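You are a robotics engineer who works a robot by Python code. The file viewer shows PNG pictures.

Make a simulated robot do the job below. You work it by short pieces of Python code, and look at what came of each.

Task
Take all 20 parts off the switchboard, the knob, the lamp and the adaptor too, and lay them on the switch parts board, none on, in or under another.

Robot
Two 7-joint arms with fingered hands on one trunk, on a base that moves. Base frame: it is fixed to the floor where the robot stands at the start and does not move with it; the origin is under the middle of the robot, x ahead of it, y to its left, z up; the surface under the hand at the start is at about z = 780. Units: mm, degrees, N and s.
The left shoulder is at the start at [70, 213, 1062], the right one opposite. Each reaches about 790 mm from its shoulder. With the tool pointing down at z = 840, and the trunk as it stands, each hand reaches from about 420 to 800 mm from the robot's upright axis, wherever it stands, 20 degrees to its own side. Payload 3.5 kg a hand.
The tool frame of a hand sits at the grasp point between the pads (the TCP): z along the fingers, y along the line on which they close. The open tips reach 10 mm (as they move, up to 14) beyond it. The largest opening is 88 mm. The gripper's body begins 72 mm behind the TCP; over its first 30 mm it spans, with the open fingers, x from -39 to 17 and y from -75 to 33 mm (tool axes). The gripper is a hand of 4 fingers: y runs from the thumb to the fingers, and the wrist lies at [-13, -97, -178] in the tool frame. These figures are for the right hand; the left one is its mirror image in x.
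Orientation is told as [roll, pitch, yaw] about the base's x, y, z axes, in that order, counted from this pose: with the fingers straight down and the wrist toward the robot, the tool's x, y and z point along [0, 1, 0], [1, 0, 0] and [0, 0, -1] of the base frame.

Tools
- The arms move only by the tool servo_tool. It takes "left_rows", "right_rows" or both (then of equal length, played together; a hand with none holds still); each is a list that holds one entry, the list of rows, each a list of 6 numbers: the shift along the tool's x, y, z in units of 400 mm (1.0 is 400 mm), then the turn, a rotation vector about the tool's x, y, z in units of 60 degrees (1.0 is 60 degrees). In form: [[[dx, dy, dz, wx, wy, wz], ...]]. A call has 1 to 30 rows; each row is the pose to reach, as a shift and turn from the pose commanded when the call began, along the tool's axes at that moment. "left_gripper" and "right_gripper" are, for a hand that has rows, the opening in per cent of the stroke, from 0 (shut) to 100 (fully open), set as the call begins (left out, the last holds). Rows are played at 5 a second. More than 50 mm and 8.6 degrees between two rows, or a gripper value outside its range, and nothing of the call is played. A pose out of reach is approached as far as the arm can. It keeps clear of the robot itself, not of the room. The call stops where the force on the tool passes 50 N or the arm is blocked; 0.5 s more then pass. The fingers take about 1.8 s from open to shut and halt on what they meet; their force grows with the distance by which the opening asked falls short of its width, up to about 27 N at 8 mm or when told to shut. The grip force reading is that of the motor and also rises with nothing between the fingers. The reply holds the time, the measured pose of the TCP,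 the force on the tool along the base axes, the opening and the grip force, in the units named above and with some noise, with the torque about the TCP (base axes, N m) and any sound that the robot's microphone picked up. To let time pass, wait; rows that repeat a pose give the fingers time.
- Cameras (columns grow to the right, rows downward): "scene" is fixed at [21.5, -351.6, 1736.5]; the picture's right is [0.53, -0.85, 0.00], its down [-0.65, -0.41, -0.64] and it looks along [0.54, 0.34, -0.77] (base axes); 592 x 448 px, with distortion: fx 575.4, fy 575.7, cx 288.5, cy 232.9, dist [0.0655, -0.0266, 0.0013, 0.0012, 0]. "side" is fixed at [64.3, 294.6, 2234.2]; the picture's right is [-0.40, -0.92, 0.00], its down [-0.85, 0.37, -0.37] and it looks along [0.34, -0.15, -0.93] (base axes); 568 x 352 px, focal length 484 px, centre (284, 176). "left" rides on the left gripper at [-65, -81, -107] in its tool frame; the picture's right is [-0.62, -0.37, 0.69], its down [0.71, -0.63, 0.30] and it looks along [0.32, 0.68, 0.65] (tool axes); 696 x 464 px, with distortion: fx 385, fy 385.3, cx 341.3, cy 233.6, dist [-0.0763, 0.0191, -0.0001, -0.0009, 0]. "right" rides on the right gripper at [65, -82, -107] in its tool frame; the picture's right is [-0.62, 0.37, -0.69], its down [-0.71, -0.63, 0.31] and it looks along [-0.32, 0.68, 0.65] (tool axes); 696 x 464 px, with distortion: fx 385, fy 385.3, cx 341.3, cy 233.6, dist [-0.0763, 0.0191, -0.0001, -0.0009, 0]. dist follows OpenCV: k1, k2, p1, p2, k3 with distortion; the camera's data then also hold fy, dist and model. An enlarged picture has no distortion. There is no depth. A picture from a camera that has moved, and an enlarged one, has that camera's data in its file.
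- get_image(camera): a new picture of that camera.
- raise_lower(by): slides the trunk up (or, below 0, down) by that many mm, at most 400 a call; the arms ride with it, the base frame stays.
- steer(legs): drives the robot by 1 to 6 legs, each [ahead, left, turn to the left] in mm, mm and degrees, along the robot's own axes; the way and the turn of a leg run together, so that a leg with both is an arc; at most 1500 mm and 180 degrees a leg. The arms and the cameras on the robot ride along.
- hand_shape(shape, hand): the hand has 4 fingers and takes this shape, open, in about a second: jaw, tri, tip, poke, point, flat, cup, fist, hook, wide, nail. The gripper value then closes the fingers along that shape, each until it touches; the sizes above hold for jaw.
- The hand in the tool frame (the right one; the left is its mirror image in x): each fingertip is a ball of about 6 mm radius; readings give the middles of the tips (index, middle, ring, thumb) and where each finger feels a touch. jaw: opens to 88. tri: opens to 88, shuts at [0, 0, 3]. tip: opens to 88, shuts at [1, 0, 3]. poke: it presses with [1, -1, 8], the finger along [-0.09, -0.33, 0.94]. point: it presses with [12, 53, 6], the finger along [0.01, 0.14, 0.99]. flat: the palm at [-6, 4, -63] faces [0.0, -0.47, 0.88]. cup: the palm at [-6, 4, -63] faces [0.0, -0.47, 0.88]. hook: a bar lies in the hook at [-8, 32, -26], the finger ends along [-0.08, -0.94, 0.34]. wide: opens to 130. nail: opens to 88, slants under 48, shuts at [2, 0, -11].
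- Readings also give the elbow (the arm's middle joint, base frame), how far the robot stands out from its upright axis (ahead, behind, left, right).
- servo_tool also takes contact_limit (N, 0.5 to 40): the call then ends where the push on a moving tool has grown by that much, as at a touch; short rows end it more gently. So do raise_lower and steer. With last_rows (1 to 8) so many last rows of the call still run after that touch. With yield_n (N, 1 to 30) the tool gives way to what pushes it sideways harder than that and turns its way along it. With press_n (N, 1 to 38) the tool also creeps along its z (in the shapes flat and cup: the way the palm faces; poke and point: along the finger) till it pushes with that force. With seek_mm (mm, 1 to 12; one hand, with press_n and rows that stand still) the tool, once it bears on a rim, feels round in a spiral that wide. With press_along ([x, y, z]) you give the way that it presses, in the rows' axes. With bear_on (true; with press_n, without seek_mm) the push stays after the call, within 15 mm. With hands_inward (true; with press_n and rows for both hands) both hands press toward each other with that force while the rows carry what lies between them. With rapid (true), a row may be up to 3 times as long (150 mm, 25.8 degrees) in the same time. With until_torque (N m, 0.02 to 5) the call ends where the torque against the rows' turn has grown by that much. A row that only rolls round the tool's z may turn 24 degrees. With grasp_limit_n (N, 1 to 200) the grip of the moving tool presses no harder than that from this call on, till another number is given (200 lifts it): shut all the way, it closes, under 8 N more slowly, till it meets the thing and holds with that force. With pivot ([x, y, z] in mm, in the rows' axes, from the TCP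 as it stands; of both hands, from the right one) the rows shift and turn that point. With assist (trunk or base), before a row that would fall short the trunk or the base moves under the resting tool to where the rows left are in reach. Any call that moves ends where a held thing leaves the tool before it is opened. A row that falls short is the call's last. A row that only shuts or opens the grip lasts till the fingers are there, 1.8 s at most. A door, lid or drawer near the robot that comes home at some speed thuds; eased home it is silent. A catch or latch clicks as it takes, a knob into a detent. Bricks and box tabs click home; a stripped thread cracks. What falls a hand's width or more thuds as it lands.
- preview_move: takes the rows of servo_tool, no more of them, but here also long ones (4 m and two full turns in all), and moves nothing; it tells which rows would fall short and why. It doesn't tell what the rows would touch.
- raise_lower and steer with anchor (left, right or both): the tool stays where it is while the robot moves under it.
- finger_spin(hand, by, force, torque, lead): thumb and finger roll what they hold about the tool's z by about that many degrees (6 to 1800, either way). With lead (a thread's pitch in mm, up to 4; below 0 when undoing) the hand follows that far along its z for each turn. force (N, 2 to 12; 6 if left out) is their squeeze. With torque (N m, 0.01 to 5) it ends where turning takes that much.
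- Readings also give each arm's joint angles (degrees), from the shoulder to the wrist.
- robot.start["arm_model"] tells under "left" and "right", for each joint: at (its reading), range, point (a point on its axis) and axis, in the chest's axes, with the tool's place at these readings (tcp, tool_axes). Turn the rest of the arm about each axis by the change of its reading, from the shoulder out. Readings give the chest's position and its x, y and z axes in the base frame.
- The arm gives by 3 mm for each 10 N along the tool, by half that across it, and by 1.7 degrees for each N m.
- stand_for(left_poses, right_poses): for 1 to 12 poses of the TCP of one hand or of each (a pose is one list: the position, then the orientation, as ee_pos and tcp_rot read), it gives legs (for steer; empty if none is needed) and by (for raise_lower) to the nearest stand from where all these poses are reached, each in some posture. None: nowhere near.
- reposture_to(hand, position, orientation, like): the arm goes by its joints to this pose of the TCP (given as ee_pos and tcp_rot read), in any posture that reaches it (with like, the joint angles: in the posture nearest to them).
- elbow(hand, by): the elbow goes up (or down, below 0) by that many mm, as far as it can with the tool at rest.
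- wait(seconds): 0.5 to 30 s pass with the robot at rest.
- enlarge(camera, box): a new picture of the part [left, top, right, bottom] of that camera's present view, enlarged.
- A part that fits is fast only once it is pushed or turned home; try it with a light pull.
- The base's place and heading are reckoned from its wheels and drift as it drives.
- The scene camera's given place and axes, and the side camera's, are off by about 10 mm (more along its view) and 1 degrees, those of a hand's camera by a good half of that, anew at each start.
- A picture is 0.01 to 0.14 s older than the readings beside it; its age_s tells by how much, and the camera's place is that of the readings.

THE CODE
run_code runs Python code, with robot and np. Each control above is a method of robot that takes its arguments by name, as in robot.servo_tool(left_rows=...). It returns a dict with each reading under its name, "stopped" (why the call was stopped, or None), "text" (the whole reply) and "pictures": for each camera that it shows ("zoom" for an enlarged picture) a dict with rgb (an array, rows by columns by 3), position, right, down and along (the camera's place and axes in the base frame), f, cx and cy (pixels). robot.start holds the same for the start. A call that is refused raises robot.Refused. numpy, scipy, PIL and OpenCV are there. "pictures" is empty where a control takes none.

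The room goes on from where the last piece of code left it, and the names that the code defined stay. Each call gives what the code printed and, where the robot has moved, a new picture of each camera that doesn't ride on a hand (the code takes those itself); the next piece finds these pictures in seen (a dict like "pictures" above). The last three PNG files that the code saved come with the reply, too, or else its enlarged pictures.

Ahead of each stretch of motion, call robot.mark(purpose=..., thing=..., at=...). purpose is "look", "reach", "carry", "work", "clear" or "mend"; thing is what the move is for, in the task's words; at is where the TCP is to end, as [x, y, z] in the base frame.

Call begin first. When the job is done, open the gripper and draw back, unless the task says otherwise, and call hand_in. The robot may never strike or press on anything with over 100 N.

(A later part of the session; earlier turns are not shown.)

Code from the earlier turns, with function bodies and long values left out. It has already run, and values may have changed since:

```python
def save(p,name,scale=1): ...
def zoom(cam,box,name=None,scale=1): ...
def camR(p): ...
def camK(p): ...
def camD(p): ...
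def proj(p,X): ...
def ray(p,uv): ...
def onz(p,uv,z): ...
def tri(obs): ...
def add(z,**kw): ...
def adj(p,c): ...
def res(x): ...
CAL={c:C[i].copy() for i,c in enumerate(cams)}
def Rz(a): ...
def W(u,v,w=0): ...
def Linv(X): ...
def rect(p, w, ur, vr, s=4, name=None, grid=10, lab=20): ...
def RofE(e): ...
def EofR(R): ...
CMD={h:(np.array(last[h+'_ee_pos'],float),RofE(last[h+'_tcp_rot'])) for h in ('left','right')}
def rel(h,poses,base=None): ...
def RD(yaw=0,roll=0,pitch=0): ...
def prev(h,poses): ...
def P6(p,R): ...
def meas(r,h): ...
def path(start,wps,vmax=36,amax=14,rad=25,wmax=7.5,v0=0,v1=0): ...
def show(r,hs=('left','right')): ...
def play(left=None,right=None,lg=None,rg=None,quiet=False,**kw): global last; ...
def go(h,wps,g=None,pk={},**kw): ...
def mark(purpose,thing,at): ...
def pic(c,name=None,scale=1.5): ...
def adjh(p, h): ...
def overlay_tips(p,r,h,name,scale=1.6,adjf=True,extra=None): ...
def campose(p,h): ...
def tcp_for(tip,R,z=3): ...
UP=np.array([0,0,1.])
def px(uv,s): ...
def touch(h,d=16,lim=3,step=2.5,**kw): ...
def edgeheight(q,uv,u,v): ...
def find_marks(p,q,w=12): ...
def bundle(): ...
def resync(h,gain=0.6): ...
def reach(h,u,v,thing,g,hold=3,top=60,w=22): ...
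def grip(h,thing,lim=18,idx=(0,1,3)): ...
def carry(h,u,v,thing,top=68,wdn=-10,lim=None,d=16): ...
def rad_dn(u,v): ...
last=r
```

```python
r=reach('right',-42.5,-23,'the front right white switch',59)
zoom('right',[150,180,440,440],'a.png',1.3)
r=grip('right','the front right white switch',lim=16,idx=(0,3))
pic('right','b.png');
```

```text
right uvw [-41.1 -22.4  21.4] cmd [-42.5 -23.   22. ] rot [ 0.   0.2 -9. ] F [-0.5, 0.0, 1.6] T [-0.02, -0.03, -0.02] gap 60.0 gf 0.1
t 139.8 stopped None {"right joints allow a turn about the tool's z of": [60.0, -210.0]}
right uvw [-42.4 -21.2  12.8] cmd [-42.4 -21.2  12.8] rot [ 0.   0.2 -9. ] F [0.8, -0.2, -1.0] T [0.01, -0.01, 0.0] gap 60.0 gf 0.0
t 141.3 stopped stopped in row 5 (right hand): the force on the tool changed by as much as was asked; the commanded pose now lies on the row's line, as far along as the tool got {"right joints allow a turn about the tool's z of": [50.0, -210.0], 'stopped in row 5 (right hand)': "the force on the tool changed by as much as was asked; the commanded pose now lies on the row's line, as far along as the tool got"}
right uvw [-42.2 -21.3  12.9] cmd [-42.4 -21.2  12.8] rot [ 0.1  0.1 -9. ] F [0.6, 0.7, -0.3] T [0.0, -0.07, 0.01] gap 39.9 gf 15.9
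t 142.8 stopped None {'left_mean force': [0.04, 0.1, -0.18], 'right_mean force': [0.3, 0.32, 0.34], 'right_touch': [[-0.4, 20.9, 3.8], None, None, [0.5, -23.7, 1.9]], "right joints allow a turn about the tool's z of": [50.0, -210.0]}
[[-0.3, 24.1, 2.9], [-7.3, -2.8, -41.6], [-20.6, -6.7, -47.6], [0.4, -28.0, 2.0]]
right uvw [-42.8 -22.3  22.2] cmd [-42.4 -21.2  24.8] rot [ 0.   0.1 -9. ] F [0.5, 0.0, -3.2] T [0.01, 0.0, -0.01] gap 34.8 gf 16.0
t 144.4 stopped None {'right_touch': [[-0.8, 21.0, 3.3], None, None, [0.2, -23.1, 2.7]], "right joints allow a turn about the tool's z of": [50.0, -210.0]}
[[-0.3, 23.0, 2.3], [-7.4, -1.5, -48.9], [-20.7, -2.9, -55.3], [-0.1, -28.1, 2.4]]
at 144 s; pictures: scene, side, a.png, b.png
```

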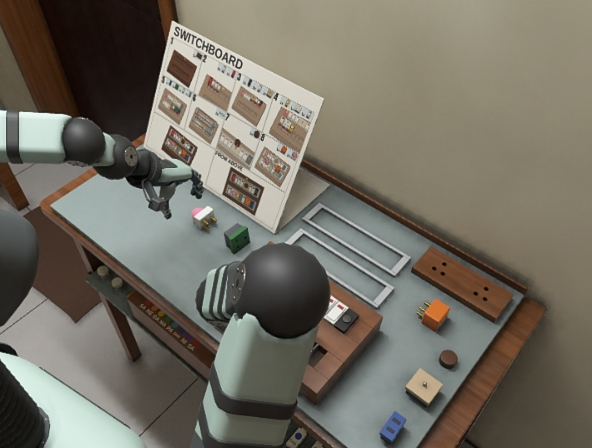

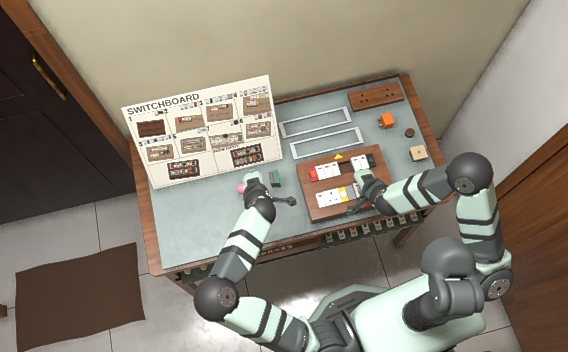

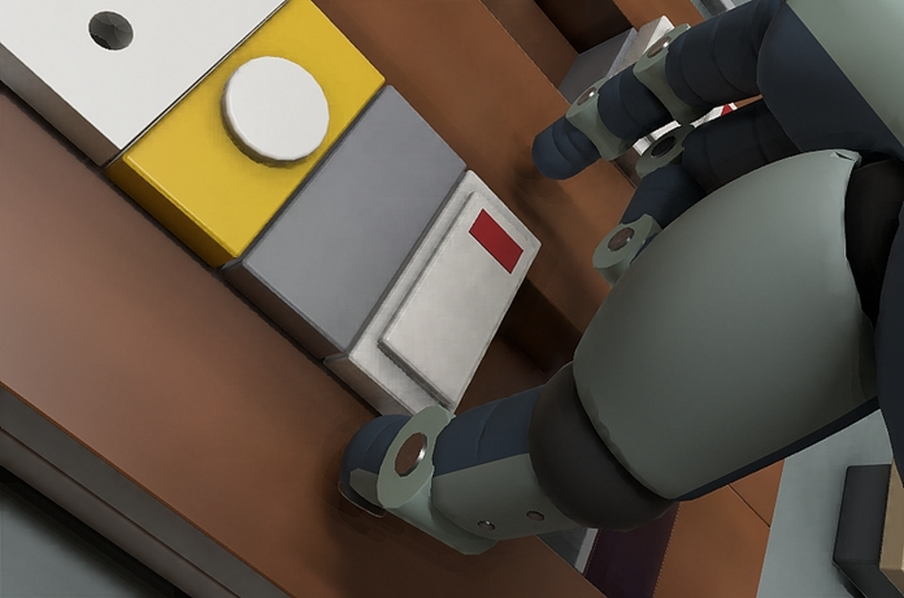

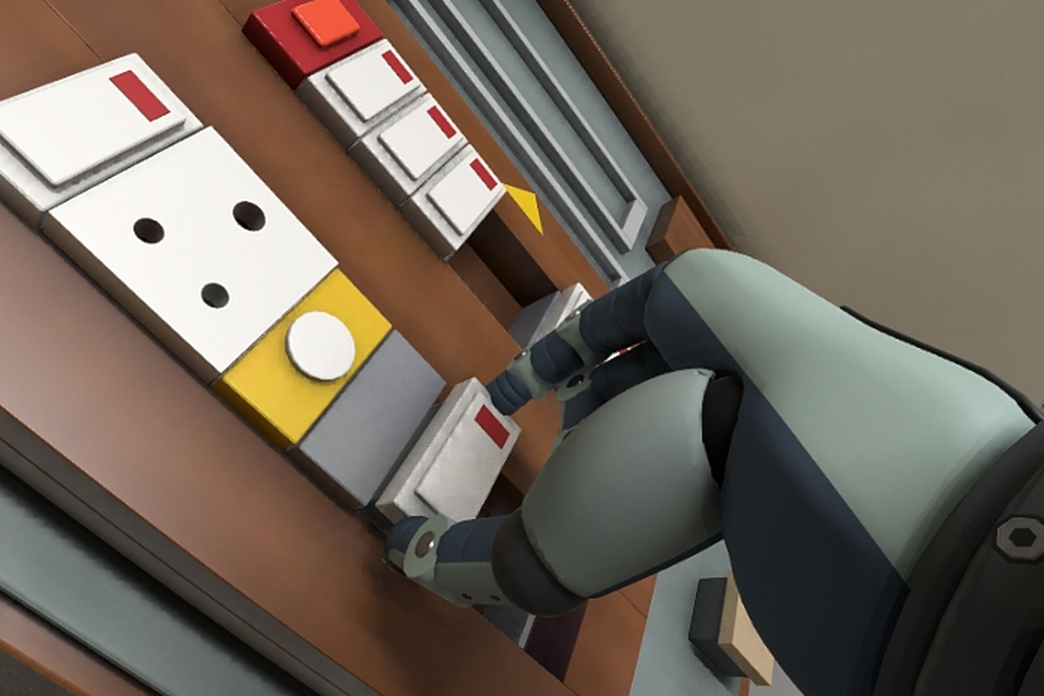

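```python
r=carry('right',-48,-216,'the front right white switch')
pic('right','a.png',1.2)
def take(h,u,v,pu,pv,thing,lim=16,idx=(0,3),g=59,top=68,shot=None,do_reach=True):
    if do_reach: reach(h,u,v,thing,g)
    r=touch(h,d=15,lim=2.5,step=3)
    l=Linv(meas(r,h)[0]); assert r['stopped'] and l[2]<16 and abs(l[1]-v)<4.5,'touch place'
    mark('work',thing,CMD[h][0]+UP*25)
    r=play(**{h:[CMD[h]],h[0]+'g':0},grasp_limit_n=lim)
    T=r.get(h+'_touch'); assert T and all(T[i] is not None and T[i][2]<6.5 for i in idx) and 33<r[h+'_finger_gap']<47,'touch pattern'
    p0,Rc=CMD[h]; l=Linv(p0)
    po=[(p0+UP*d,Rc) for d in (2,5.5,10,15.5,22)]
    po+=path(po[-1],[(W(l[0],l[1],top),RD(),22),(W(pu,pv,top),RD(),rad_dn(pu,pv)),(W(pu,pv,-10),RD())],vmax=34,amax=9,v0=5)
    tx=prev(h,po); assert tx.startswith('every'),tx
    mark('carry',thing,W(pu,pv,-17.5))
    r=play(**{h:po}); T=r.get(h+'_touch'); assert r['stopped'] is None and T and all(T[i] is not None for i in idx),'lost'
    r=touch(h,d=16,lim=2.5,step=2.7)
    l=Linv(meas(r,h)[0]); assert r['stopped'] and -22<l[2]<-13,'set-down height'
    if shot: pic(h,shot,1.2)
    return r
def show(r,hs=('left','right')):
    for h in hs:
        p,R=meas(r,h)
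        print(h,'uvw',Linv(p).round(1),'F',r[h+'_force'],'gap',r[h+'_finger_gap'],'gf',r[h+'_finger_force'],'touch',r.get(h+'_touch'),'t',r['time'],(r['stopped'] or '')[:18],r.get('heard',''))
r=take('right',43.5,-92,45,-205,'the black module',shot='b.png')
```

```text
right uvw [ -46.1 -218.2  -11.9] cmd [ -48. -216.  -10.] rot [ 0.  -0.1 -8.7] F [0.3, -0.1, -0.8] T [-0.01, 0.02, -0.01] gap 34.7 gf 15.5
t 147.9 stopped None {'right_touch': [[-1.2, 20.6, 2.9], None, None, [-1.1, -23.9, 1.7]], "right joints allow a turn about the tool's z of": [220.0, -200.0], 'heard': 'pop'}
right uvw [ -48.  -217.6  -17.3] cmd [ -48.  -217.6  -17.3] rot [ 0.  -0.1 -8.7] F [-0.6, -0.3, 0.2] T [0.02, 0.0, 0.03] gap 34.7 gf 15.7
t 149.4 stopped stopped in row 5 (right hand): the force on the tool changed by as much as was asked; the commanded pose now lies on the row's line, as far along as the tool got {'right_touch': [[-0.7, 21.4, 3.3], None, None, [-1.3, -24.8, 1.8]], "right joints allow a turn about the tool's z of": [220.0, -200.0], 'stopped in row 5 (right hand)': "the force on the tool changed by as much as was asked; the commanded pose now lies on the row's line, as far along as the tool got"}
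right uvw [ 46.3 -90.6  21.4] F [-0.6, -0.1, 0.0] gap 60.5 gf 0.0 touch None t 154.1  
right uvw [ 44.7 -90.3  13.2] F [0.3, -0.3, 0.5] gap 60.2 gf 0.1 touch None t 155.8 stopped in row 5 ( 
right uvw [ 45.  -90.4  13.5] F [0.3, -1.8, 0.7] gap 36.4 gf 16.1 touch [[0.3, 20.6, 3.6], None, None, [-0.4, -26.4, 2.3]] t 157.8  
right uvw [  45.6 -205.5  -12. ] F [-0.4, 0.8, 0.3] gap 35.7 gf 16.0 touch [[2.0, 19.4, 3.8], None, None, [2.0, -25.4, 1.6]] t 161.7  pop
right uvw [  46.3 -204.9  -17.4] F [0.3, -0.3, 0.9] gap 35.7 gf 16.2 touch [[1.9, 18.8, 4.7], None, None, [2.8, -25.5, 2.0]] t 163.0 stopped in row 4 (
at 163 s; pictures: scene, side, a.png, b.png
```

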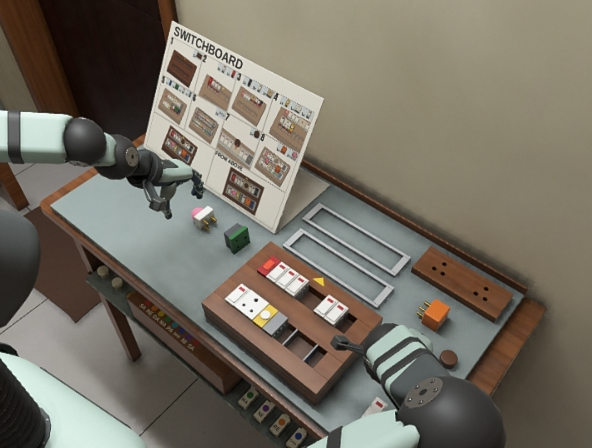

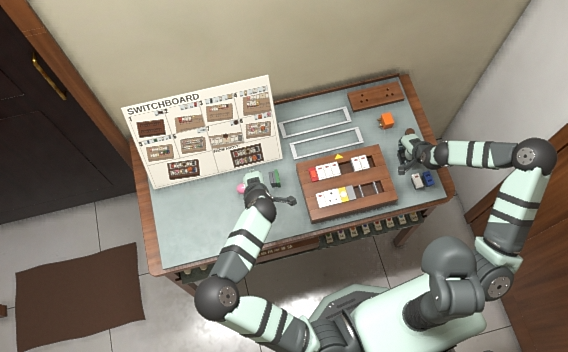

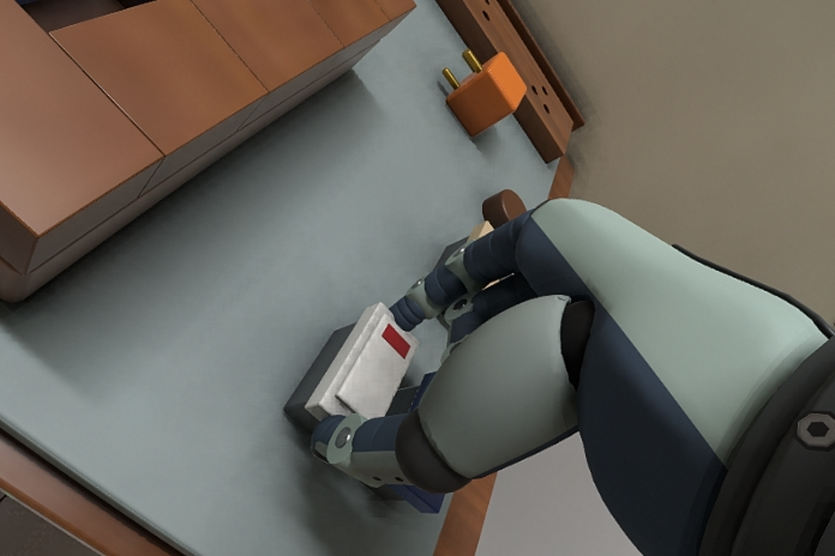

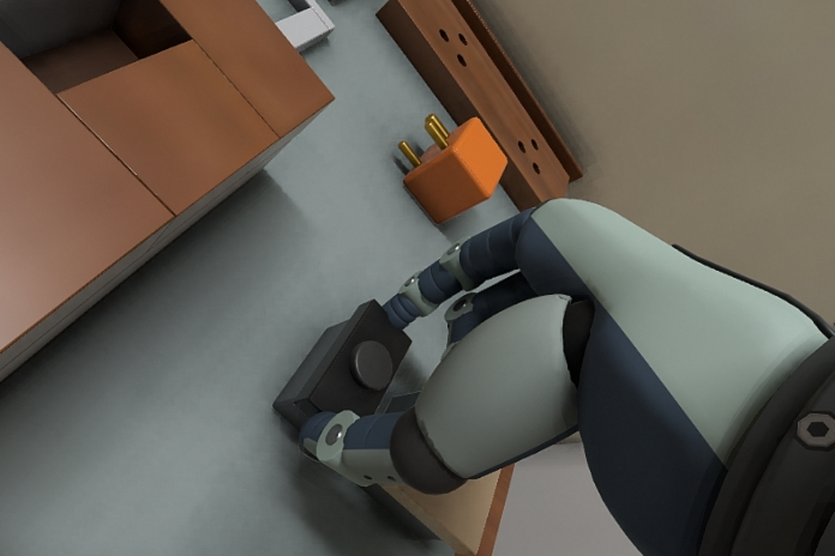

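```python
r=take('right',43,-69.5,45,-169,'the back row white switch, second from right',shot='a.png')
r=take('right',43,-46.5,-48,-177,'the back row white switch, third from right',shot='b.png')
```

```text
right uvw [ 41.6 -69.5  22.9] F [-0.1, -0.2, 0.1] gap 58.8 gf 0.2 touch None t 167.0  
right uvw [ 41.5 -70.5  11.8] F [0.6, 1.0, 0.2] gap 59.1 gf 0.0 touch None t 168.6 stopped in row 5 ( 
right uvw [ 41.3 -69.2  12.5] F [-0.5, -0.4, 1.6] gap 44.7 gf 0.1 touch [[1.4, 30.4, 9.3], None, None, [0.4, -25.0, 3.6]] t 169.5  
Traceback (most recent call last):
  File "code65", line 2, in <module>
    r=take('right',43,-69.5,45,-169,'the back row white switch, second from right',shot='a.png')
  File "code64", line 10, in take
    T=r.get(h+'_touch'); assert T and all(T[i] is not None and T[i][2]<6.5 for i in idx) and 33<r[h+'_finger_gap']<47,'touch pattern'
                                ^^^^^^^^^^^^^^^^^^^^^^^^^^^^^^^^^^^^^^^^^^^^^^^^^^^^^^^^^^^^^^^^^^^^^^^^^^^^^^^^^^^^^
AssertionError: touch pattern
at 169 s; pictures: scene, side
```

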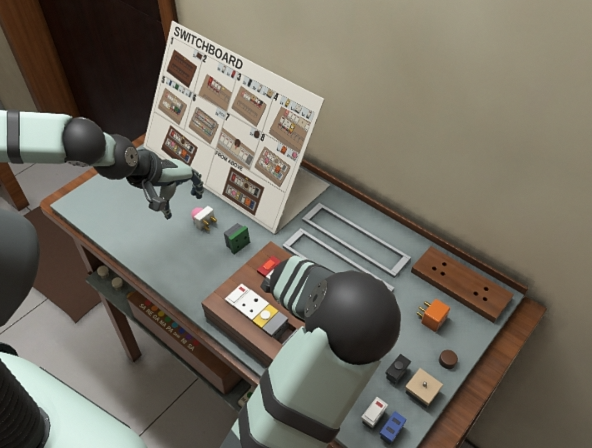

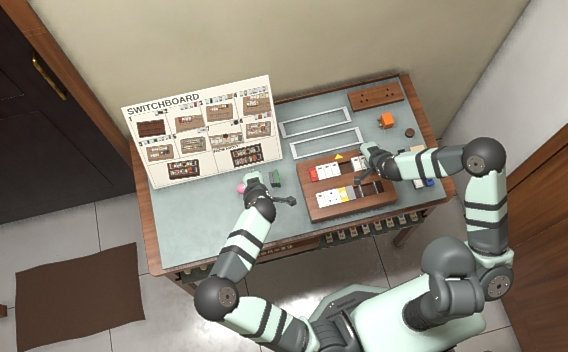

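```python
print(last['right_fingertips'])
zoom('right',[170,180,440,450],'a.png',1.3)
mark('mend','the back row white switch, second from right',CMD['right'][0]+UP*0.6)
p0,Rc=CMD['right']
r=play(right=[(p0+UP*0.6,Rc)]*3,rg=0,grasp_limit_n=16); print(r['right_fingertips'])
zoom('right',[170,180,440,450],'b.png',1.3);
```

```text
[[0.0, 27.8, 3.3], [-7.7, -3.1, -40.1], [-20.9, -5.7, -47.1], [0.0, -28.6, 2.3]]
right uvw [ 41.2 -69.5  12.7] F [-0.9, -0.5, -0.2] gap 37.1 gf 16.5 touch [[-0.6, 23.2, 4.4], None, None, [0.1, -23.3, 1.7]] t 170.6  
[[0.1, 25.0, 2.6], [-7.0, -3.1, -46.0], [-21.0, -5.6, -52.1], [0.3, -26.0, 2.2]]
at 171 s; pictures: scene, side, a.png, b.png
```

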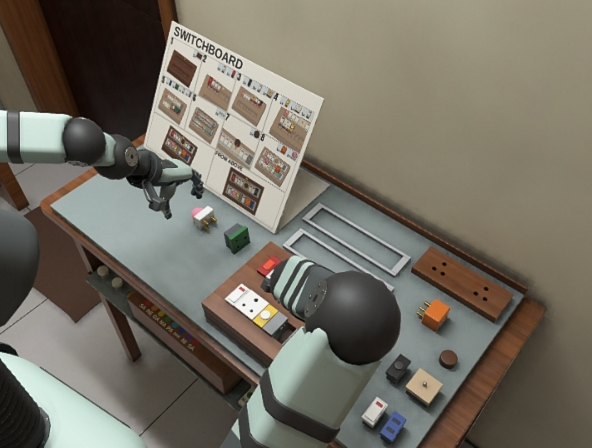

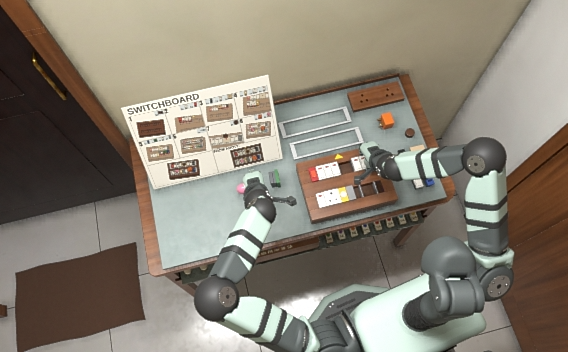

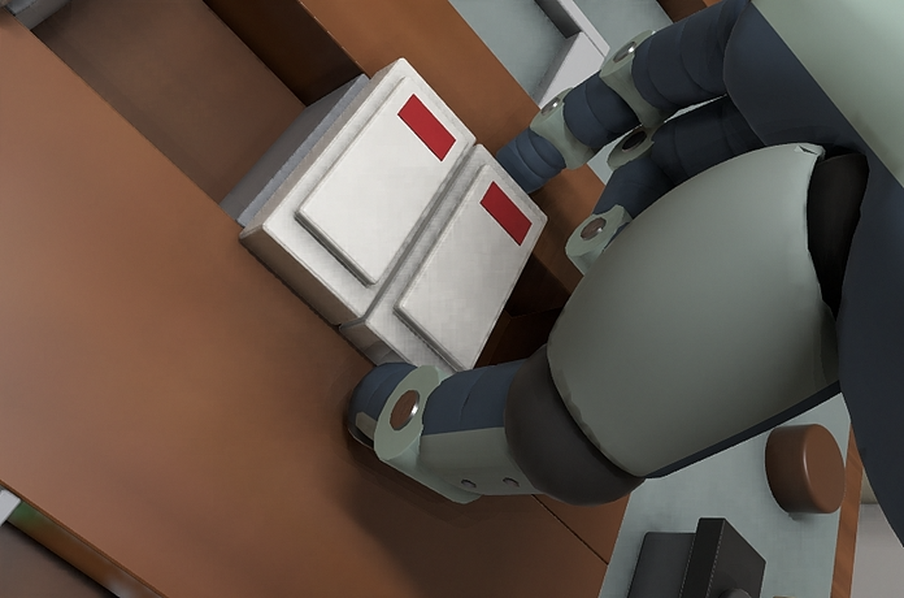

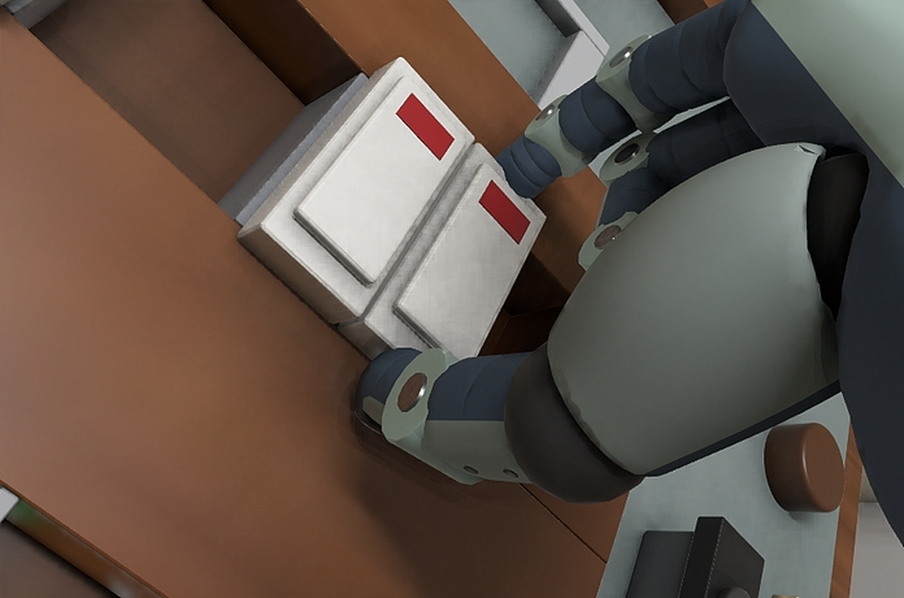

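```python
def pinch(h,v,thing,lim=16,idx=(0,3)):
    r=touch(h,d=15,lim=2.5,step=3)
    l=Linv(meas(r,h)[0]); assert r['stopped'] and l[2]<16 and abs(l[1]-v)<4.5,'touch place'
    mark('work',thing,CMD[h][0]+UP*25)
    r=play(**{h:[CMD[h]],h[0]+'g':0},grasp_limit_n=lim)
    if r[h+'_finger_force']<8:
        p0,Rc=CMD[h]; r=play(**{h:[(p0+UP*0.5,Rc)]*2})
    T=r.get(h+'_touch'); assert T and all(T[i] is not None and T[i][2]<6.5 for i in idx) and 32<r[h+'_finger_gap']<47,'touch pattern'
    return r
def put(h,pu,pv,thing,idx=(0,3),top=68,shot=None):
    p0,Rc=CMD[h]; l=Linv(p0)
    po=[(p0+UP*d,Rc) for d in (2,5.5,10,15.5,22)]
    po+=path(po[-1],[(W(l[0],l[1],top),RD(),22),(W(pu,pv,top),RD(),rad_dn(pu,pv)),(W(pu,pv,-10),RD())],vmax=34,amax=9,v0=5)
    tx=prev(h,po); assert tx.startswith('every'),tx
    mark('carry',thing,W(pu,pv,-17.5))
    r=play(**{h:po}); T=r.get(h+'_touch'); assert r['stopped'] is None and T and all(T[i] is not None for i in idx),'lost'
    r=touch(h,d=16,lim=2.5,step=2.7)
    l=Linv(meas(r,h)[0]); assert r['stopped'] and -22<l[2]<-13,'set-down height'
    if shot: pic(h,shot,1.2)
    return r
def take(h,u,v,pu,pv,thing,lim=16,idx=(0,3),g=59,shot=None):
    reach(h,u,v,thing,g); pinch(h,v,thing,lim,idx); return put(h,pu,pv,thing,idx,shot=shot)
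r=put('right',45,-169,'the back row white switch, second from right',shot='a.png')
r=take('right',43.5,-46,-48,-177,'the back row white switch, third from right',shot='b.png')
```

```text
right uvw [  46.  -167.8  -10.3] F [-1.2, 0.2, 0.0] gap 37.0 gf 16.4 touch [[0.5, 23.8, 3.2], None, None, [0.1, -22.0, 2.2]] t 173.8  pop
right uvw [  45.7 -169.   -18. ] F [0.1, 0.3, 0.7] gap 36.8 gf 16.2 touch [[0.1, 21.3, 2.7], None, None, [0.2, -23.6, 1.6]] t 175.3 stopped in row 5 ( 
right uvw [ 43.1 -44.6  22.9] F [-0.5, -0.2, 0.5] gap 59.6 gf 0.0 touch None t 179.4  
right uvw [ 42.4 -43.1  11.9] F [-0.2, 0.5, -0.2] gap 60.0 gf 0.0 touch None t 181.0 stopped in row 5 ( 
right uvw [ 42.2 -43.4  12.4] F [-0.5, -0.1, 2.1] gap 37.7 gf 15.9 touch [[1.2, 21.4, 4.1], None, None, [-0.3, -24.3, 2.4]] t 182.9  
right uvw [ -46.6 -180.8  -10.9] F [-0.5, 0.8, -0.4] gap 36.8 gf 15.7 touch [[1.4, 21.4, 3.2], None, None, [-0.3, -23.8, 2.0]] t 186.5  pop
right uvw [ -47.3 -182.3  -17.2] F [0.2, 1.3, 0.9] gap 36.7 gf 16.6 touch [[0.9, 21.3, 2.5], None, None, [0.2, -24.4, 1.8]] t 188.0 stopped in row 5 (
at 188 s; pictures: scene, side, a.png, b.png
```

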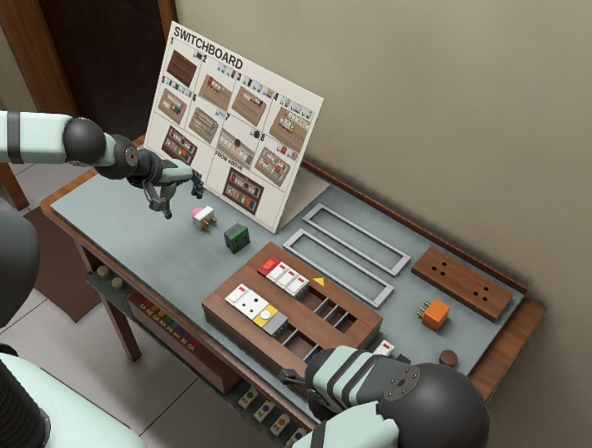

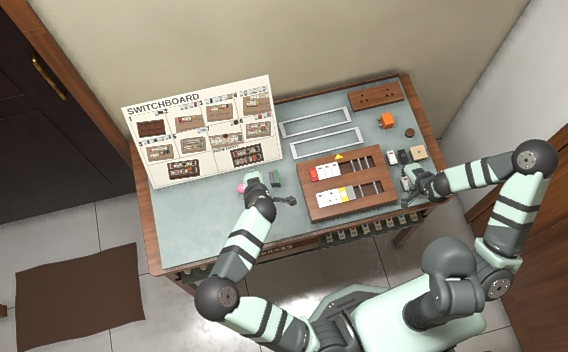

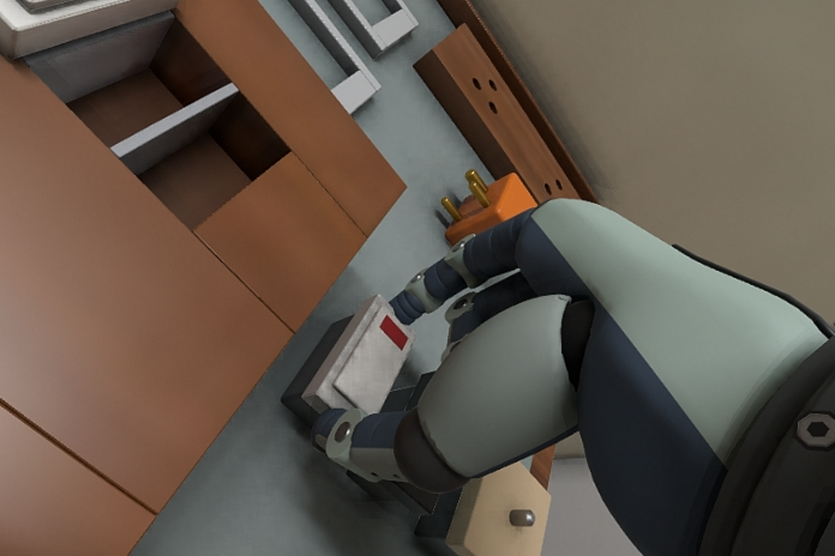

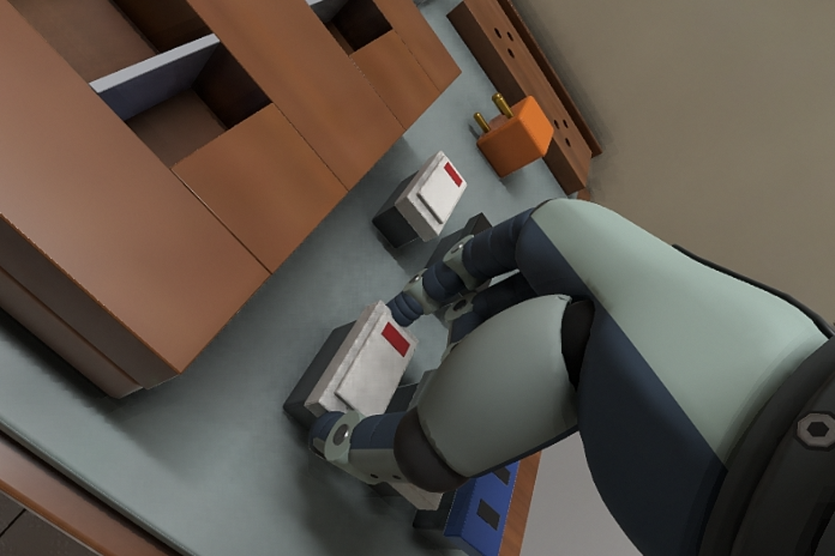

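```python
l=Linv(CMD['right'][0])
pr=[CMD['right']]*3+path(CMD['right'],[(W(l[0],l[1],70),RD(),40),(W(10,-250,190),RD())],vmax=30,amax=9)
resync('left',0.6)
pl=[CMD['left']]*3+path(CMD['left'],[(W(-42.5,57.5,70),RD(),40),(W(-42.5,57.5,22),RD())],vmax=30,amax=9)
print(len(pl),len(pr)); tx=robot.preview_move(left_rows=[rel('left',pl+[pl[-1]]*max(0,len(pr)-len(pl)))],right_rows=[rel('right',pr+[pr[-1]]*max(0,len(pl)-len(pr)))])['text']; print(tx[:80])
assert tx.startswith('every')
mark('reach','the white socket',W(-42.5,57.5,13))
r=play(left=pl,right=pr,lg=60,rg=59)
p=pic('left','a.png'); rect(adjh(p,'left'),9,(-110,110),(-150,150),4,'b.png')
rect(adj(zoom('side',[350,100,460,220]),CAL['side']),-20,(-130,260),(-320,-110),2.5,'c.png',grid=50,lab=50);
```

```text
15 14
every row is in reach
left fingertips at the last pose, as now bent (base frame)
left uvw [-42.4  55.1  22. ] F [0.4, 0.2, 0.3] gap 60.1 gf 0.0 touch None t 193.0  
right uvw [   9.4 -248.8  188.5] F [0.1, -0.5, 0.0] gap 59.2 gf 0.0 touch None t 193.0
at 193 s; pictures: scene, side, a.png, b.png, c.png
```

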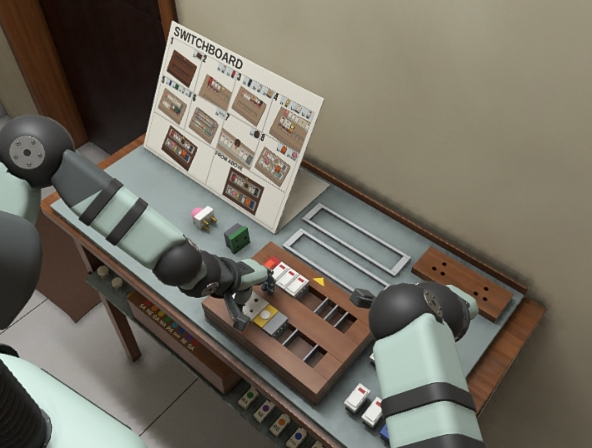

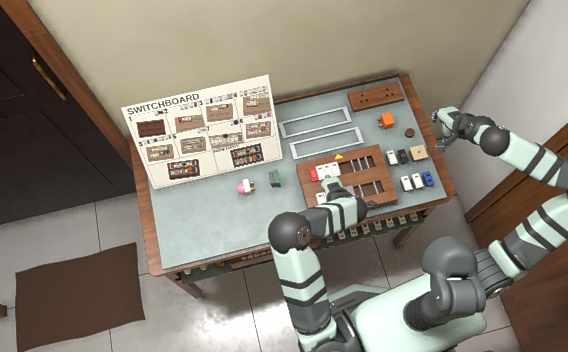

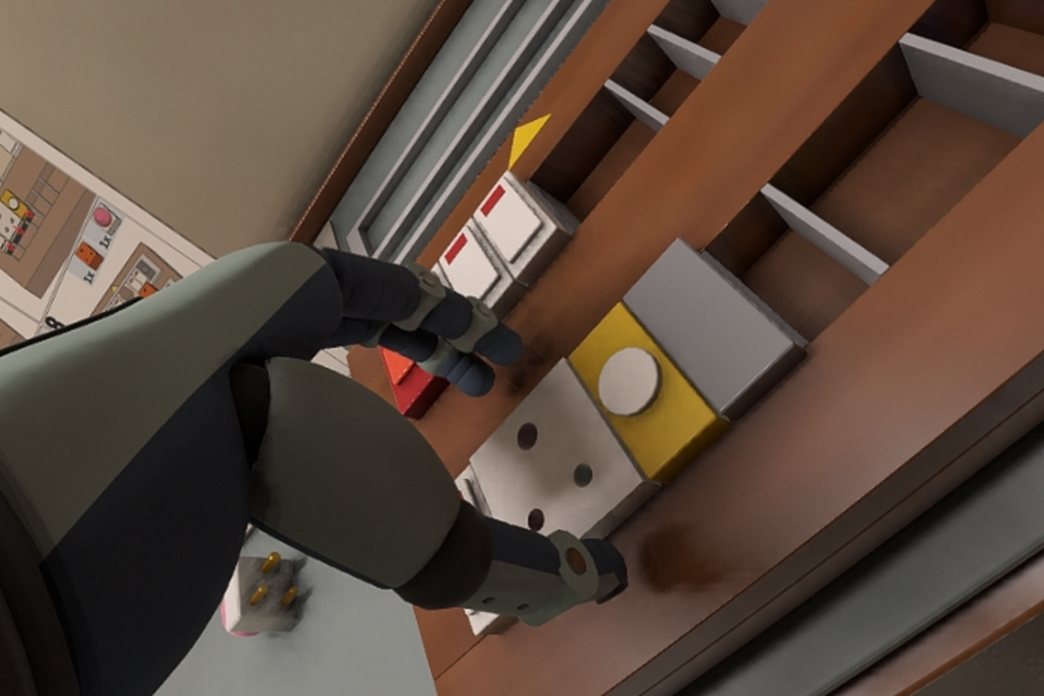

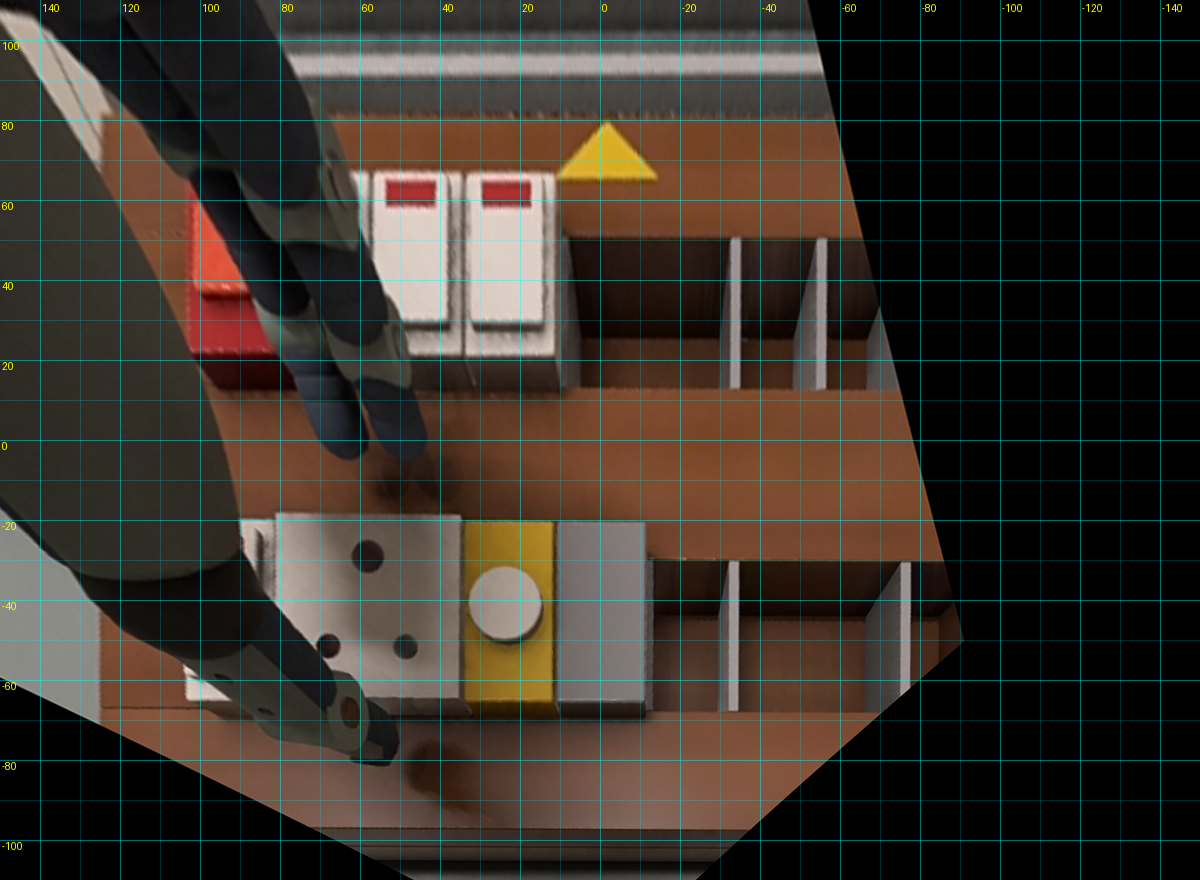

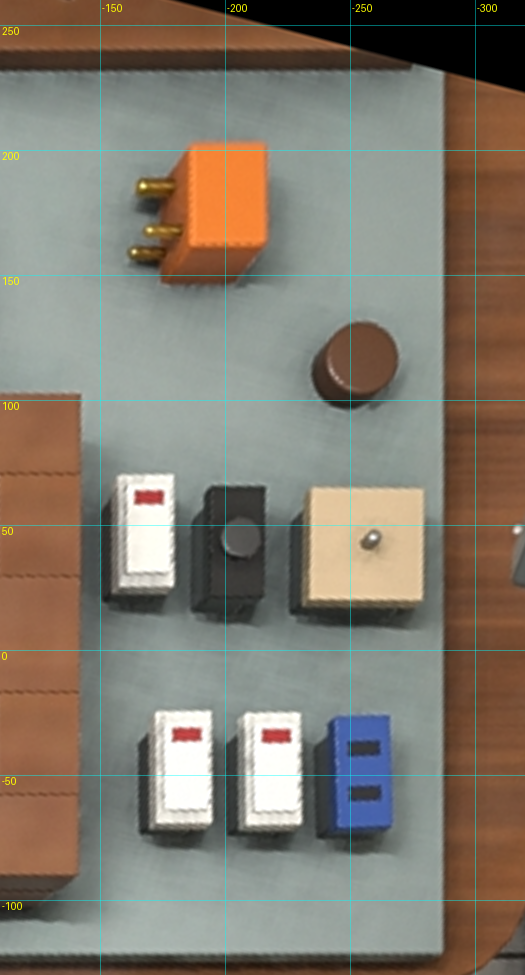

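```python
r=pinch('left',57.5,'the white socket',lim=16,idx=(0,1,3))
r=put('left',50,398,'the white socket',idx=(0,1,3),shot='a.png')
```

```text
left uvw [-40.5  57.4  13. ] F [-0.7, -0.4, -1.2] gap 60.0 gf 0.0 touch None t 194.7 stopped in row 5 ( 
left uvw [-40.4  57.4  13.2] F [-0.7, -0.3, 1.4] gap 38.7 gf 15.9 touch [[-6.4, 19.1, 4.2], [7.4, 18.6, 3.7], None, [-0.4, -25.7, 2.2]] t 196.2  
left uvw [ 47.4 399.3 -11.7] F [0.3, -0.3, -0.6] gap 35.7 gf 15.9 touch [[-7.6, 18.6, 3.2], [6.1, 19.3, 2.8], None, [-0.2, -25.8, 2.6]] t 201.5  
left uvw [ 49.4 397.8 -19.5] F [-0.1, -0.3, 0.4] gap 35.7 gf 15.0 touch [[-7.7, 19.1, 2.3], [7.5, 18.6, 3.0], None, [-1.4, -25.8, 3.0]] t 202.9 stopped in row 5 (
at 203 s; pictures: scene, side, a.png
```

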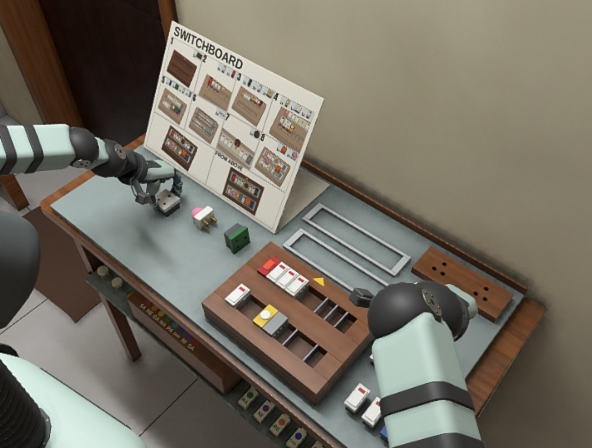

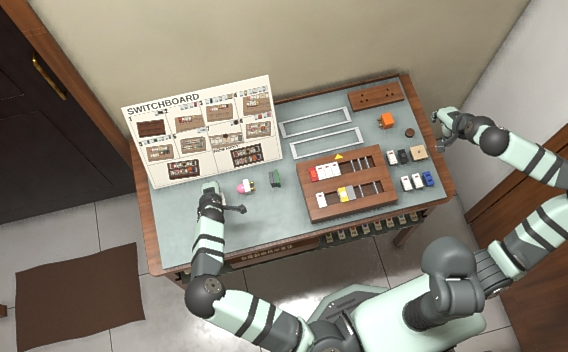

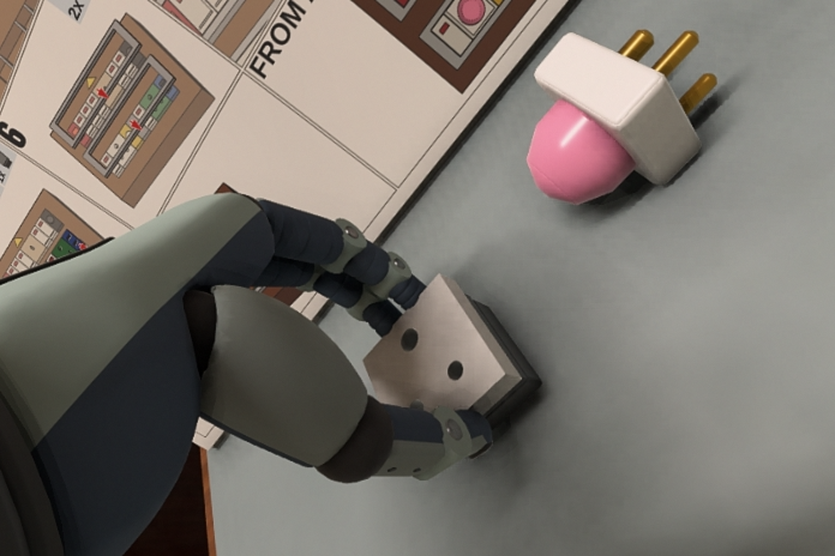

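```python
mark('reach','the front left white switch',W(-42.5,92,13))
l=Linv(CMD['left'][0])
po=[CMD['left']]*3+path(CMD['left'],[(W(l[0],l[1],62),RD(),45),(W(-42.5,92,60),RD())],vmax=36,amax=10)
r=play(left=po,lg=60)
r=robot.hand_shape(shape='tip',hand='left'); last=r; print(r['left_fingertips'])
resync('left',0.5)
r=go('left',[(W(-42.5,92,22),RD())],g=59,pk=dict(vmax=14,amax=6)); print(r['left_fingertips'])
pic('left','a.png',1.2)
r=pinch('left',92,'the front left white switch')
r=put('left',-48,400,'the front left white switch',shot='b.png')
```

```text
left uvw [-43.9  90.9  61.7] F [0.4, 0.2, -0.3] gap 61.8 gf 0.1 touch None t 208.4  
[[0.1, 49.3, 1.8], [6.5, -3.4, -38.2], [21.2, -5.8, -47.2], [-0.6, -49.6, 1.4]]
left uvw [-44.9  92.1  24.4] F [-0.6, 0.3, 0.2] gap 57.6 gf 0.0 touch None t 210.7  
[[0.2, 36.1, 2.9], [6.8, -2.5, -38.5], [20.2, -5.5, -45.9], [-0.6, -35.9, 2.9]]
left uvw [-45.8  91.6  12. ] F [0.6, -0.2, 1.2] gap 56.9 gf 0.1 touch [None, None, None, [-3.2, -39.5, 9.3]] t 212.4 stopped in row 5 ( 
left uvw [-45.3  91.4  12.4] F [0.3, -0.2, 1.2] gap 45.4 gf 0.0 touch [[-0.6, 26.1, 6.5], None, None, [-2.3, -33.1, 10.4]] t 213.3  
left uvw [-44.   91.2  11.4] F [-0.4, 0.1, 0.7] gap 39.8 gf 16.1 touch [[-0.6, 23.2, 4.3], None, None, [-0.1, -23.8, 2.5]] t 214.2  
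left uvw [-45.9 399.2  -6.9] F [0.6, 0.5, -0.6] gap 37.2 gf 15.6 touch [[-1.8, 22.1, 4.3], None, None, [-1.1, -21.7, 1.7]] t 219.3  pop
left uvw [-44.8 399.6 -17.5] F [1.5, 0.4, -0.2] gap 37.2 gf 15.6 touch [[-0.5, 23.7, 4.5], None, None, [-0.9, -22.1, 2.2]] t 221.0 stopped in row 6 (
at 221 s; pictures: scene, side, a.png, b.png
```

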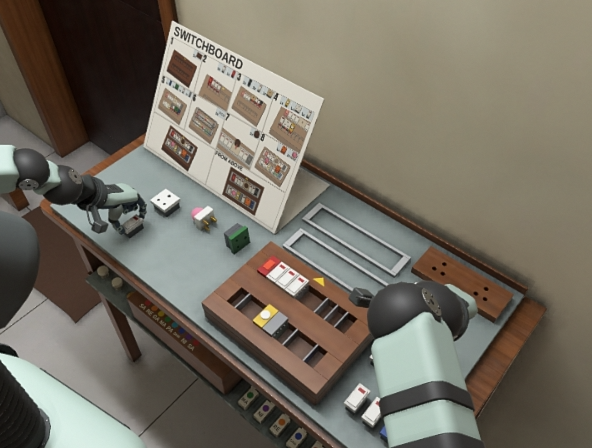

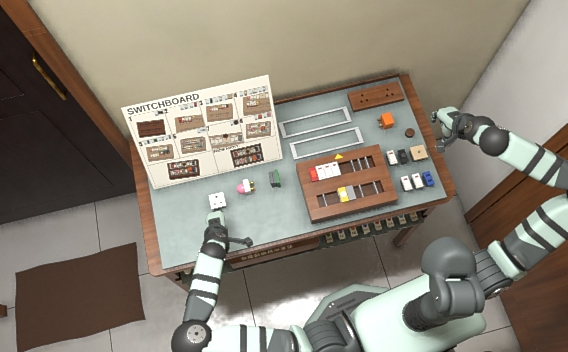

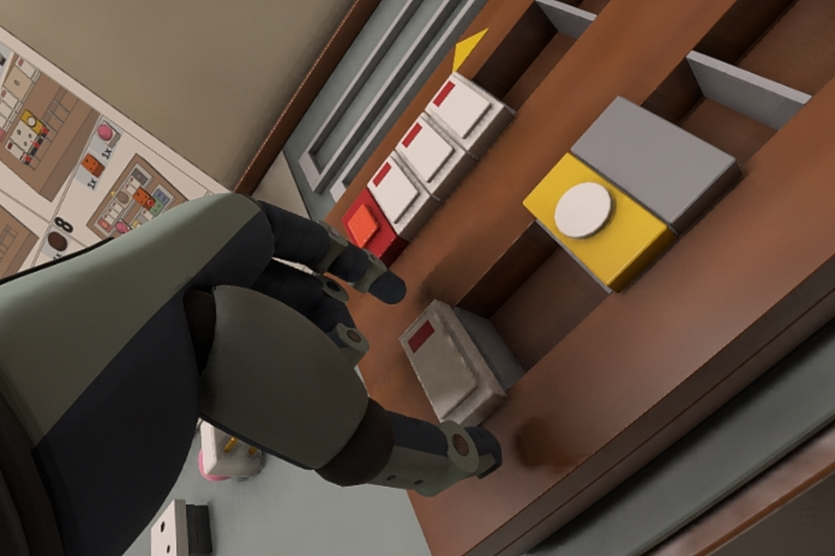

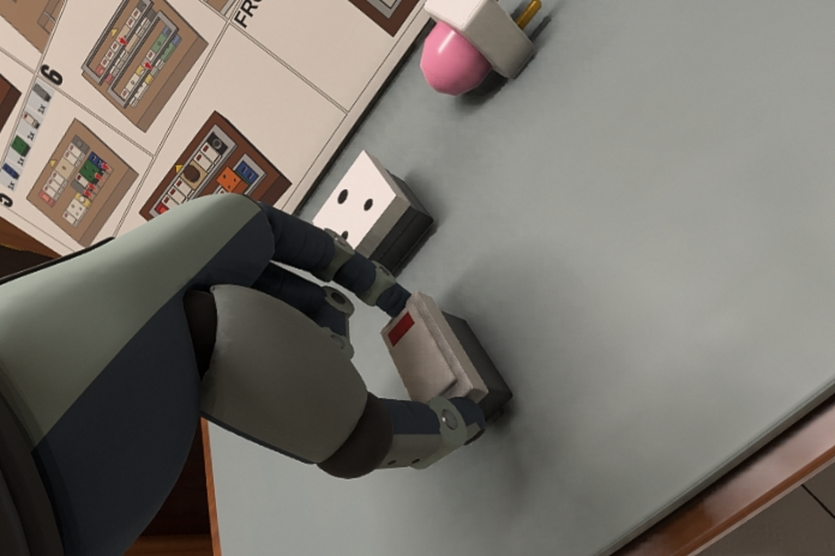

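```python
print(last['left_tcp_rot'])
r=take('left',-42,23.5,-48,362,'the yellow module',shot='a.png')
r=take('left',-42,0.5,-48,325,'the grey module',shot='b.png')
```

```text
[0.2, 0.0, -8.9]
left uvw [-41.5  23.6  19.8] F [0.0, 0.6, 0.1] gap 61.6 gf 0.1 touch None t 227.2  
left uvw [-41.4  25.5  12.8] F [-1.5, 0.7, 1.8] gap 49.3 gf 6.8 touch [[-3.6, 30.8, 10.0], None, None, [-0.3, -24.8, 3.3]] t 228.6 stopped in row 5 ( 
left uvw [-41.3  25.1  12.5] F [-1.4, -0.3, 0.6] gap 37.3 gf 16.0 touch [[1.8, 19.9, 3.4], None, None, [-0.1, -25.4, 1.6]] t 229.6  
left uvw [-51.6 362.2 -11.5] F [0.0, -0.1, -0.8] gap 36.1 gf 15.8 touch [[0.4, 19.9, 3.0], None, None, [-0.1, -25.0, 1.8]] t 234.8  pop
left uvw [-49.3 360.9 -17.7] F [0.5, 0.5, 0.0] gap 36.1 gf 16.7 touch [[-0.5, 20.3, 2.8], None, None, [-1.7, -24.8, 2.9]] t 236.2 stopped in row 5 ( 
left uvw [-44.4   0.7  21.5] F [-0.4, 0.3, 0.8] gap 60.0 gf 0.0 touch None t 242.2  
left uvw [-44.9  -0.1  12.6] F [0.1, 0.0, 0.7] gap 60.0 gf 0.2 touch None t 243.6 stopped in row 5 ( 
left uvw [-44.7  -2.   13.1] F [1.0, -0.6, 0.7] gap 36.9 gf 16.2 touch [[0.4, 20.9, 4.2], None, None, [-0.3, -22.6, 1.4]] t 245.5  
left uvw [-47.7 326.6 -10.8] F [-0.2, -0.2, -0.7] gap 35.3 gf 15.9 touch [[1.5, 22.0, 2.5], None, None, [1.2, -22.7, 2.9]] t 250.8  pop
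left uvw [-47.2 326.6 -17.8] F [0.1, -0.3, -1.1] gap 35.3 gf 16.0 touch [[0.6, 22.7, 1.9], None, None, [1.4, -22.8, 2.8]] t 252.3 stopped in row 5 (
at 252 s; pictures: scene, side, a.png, b.png
```

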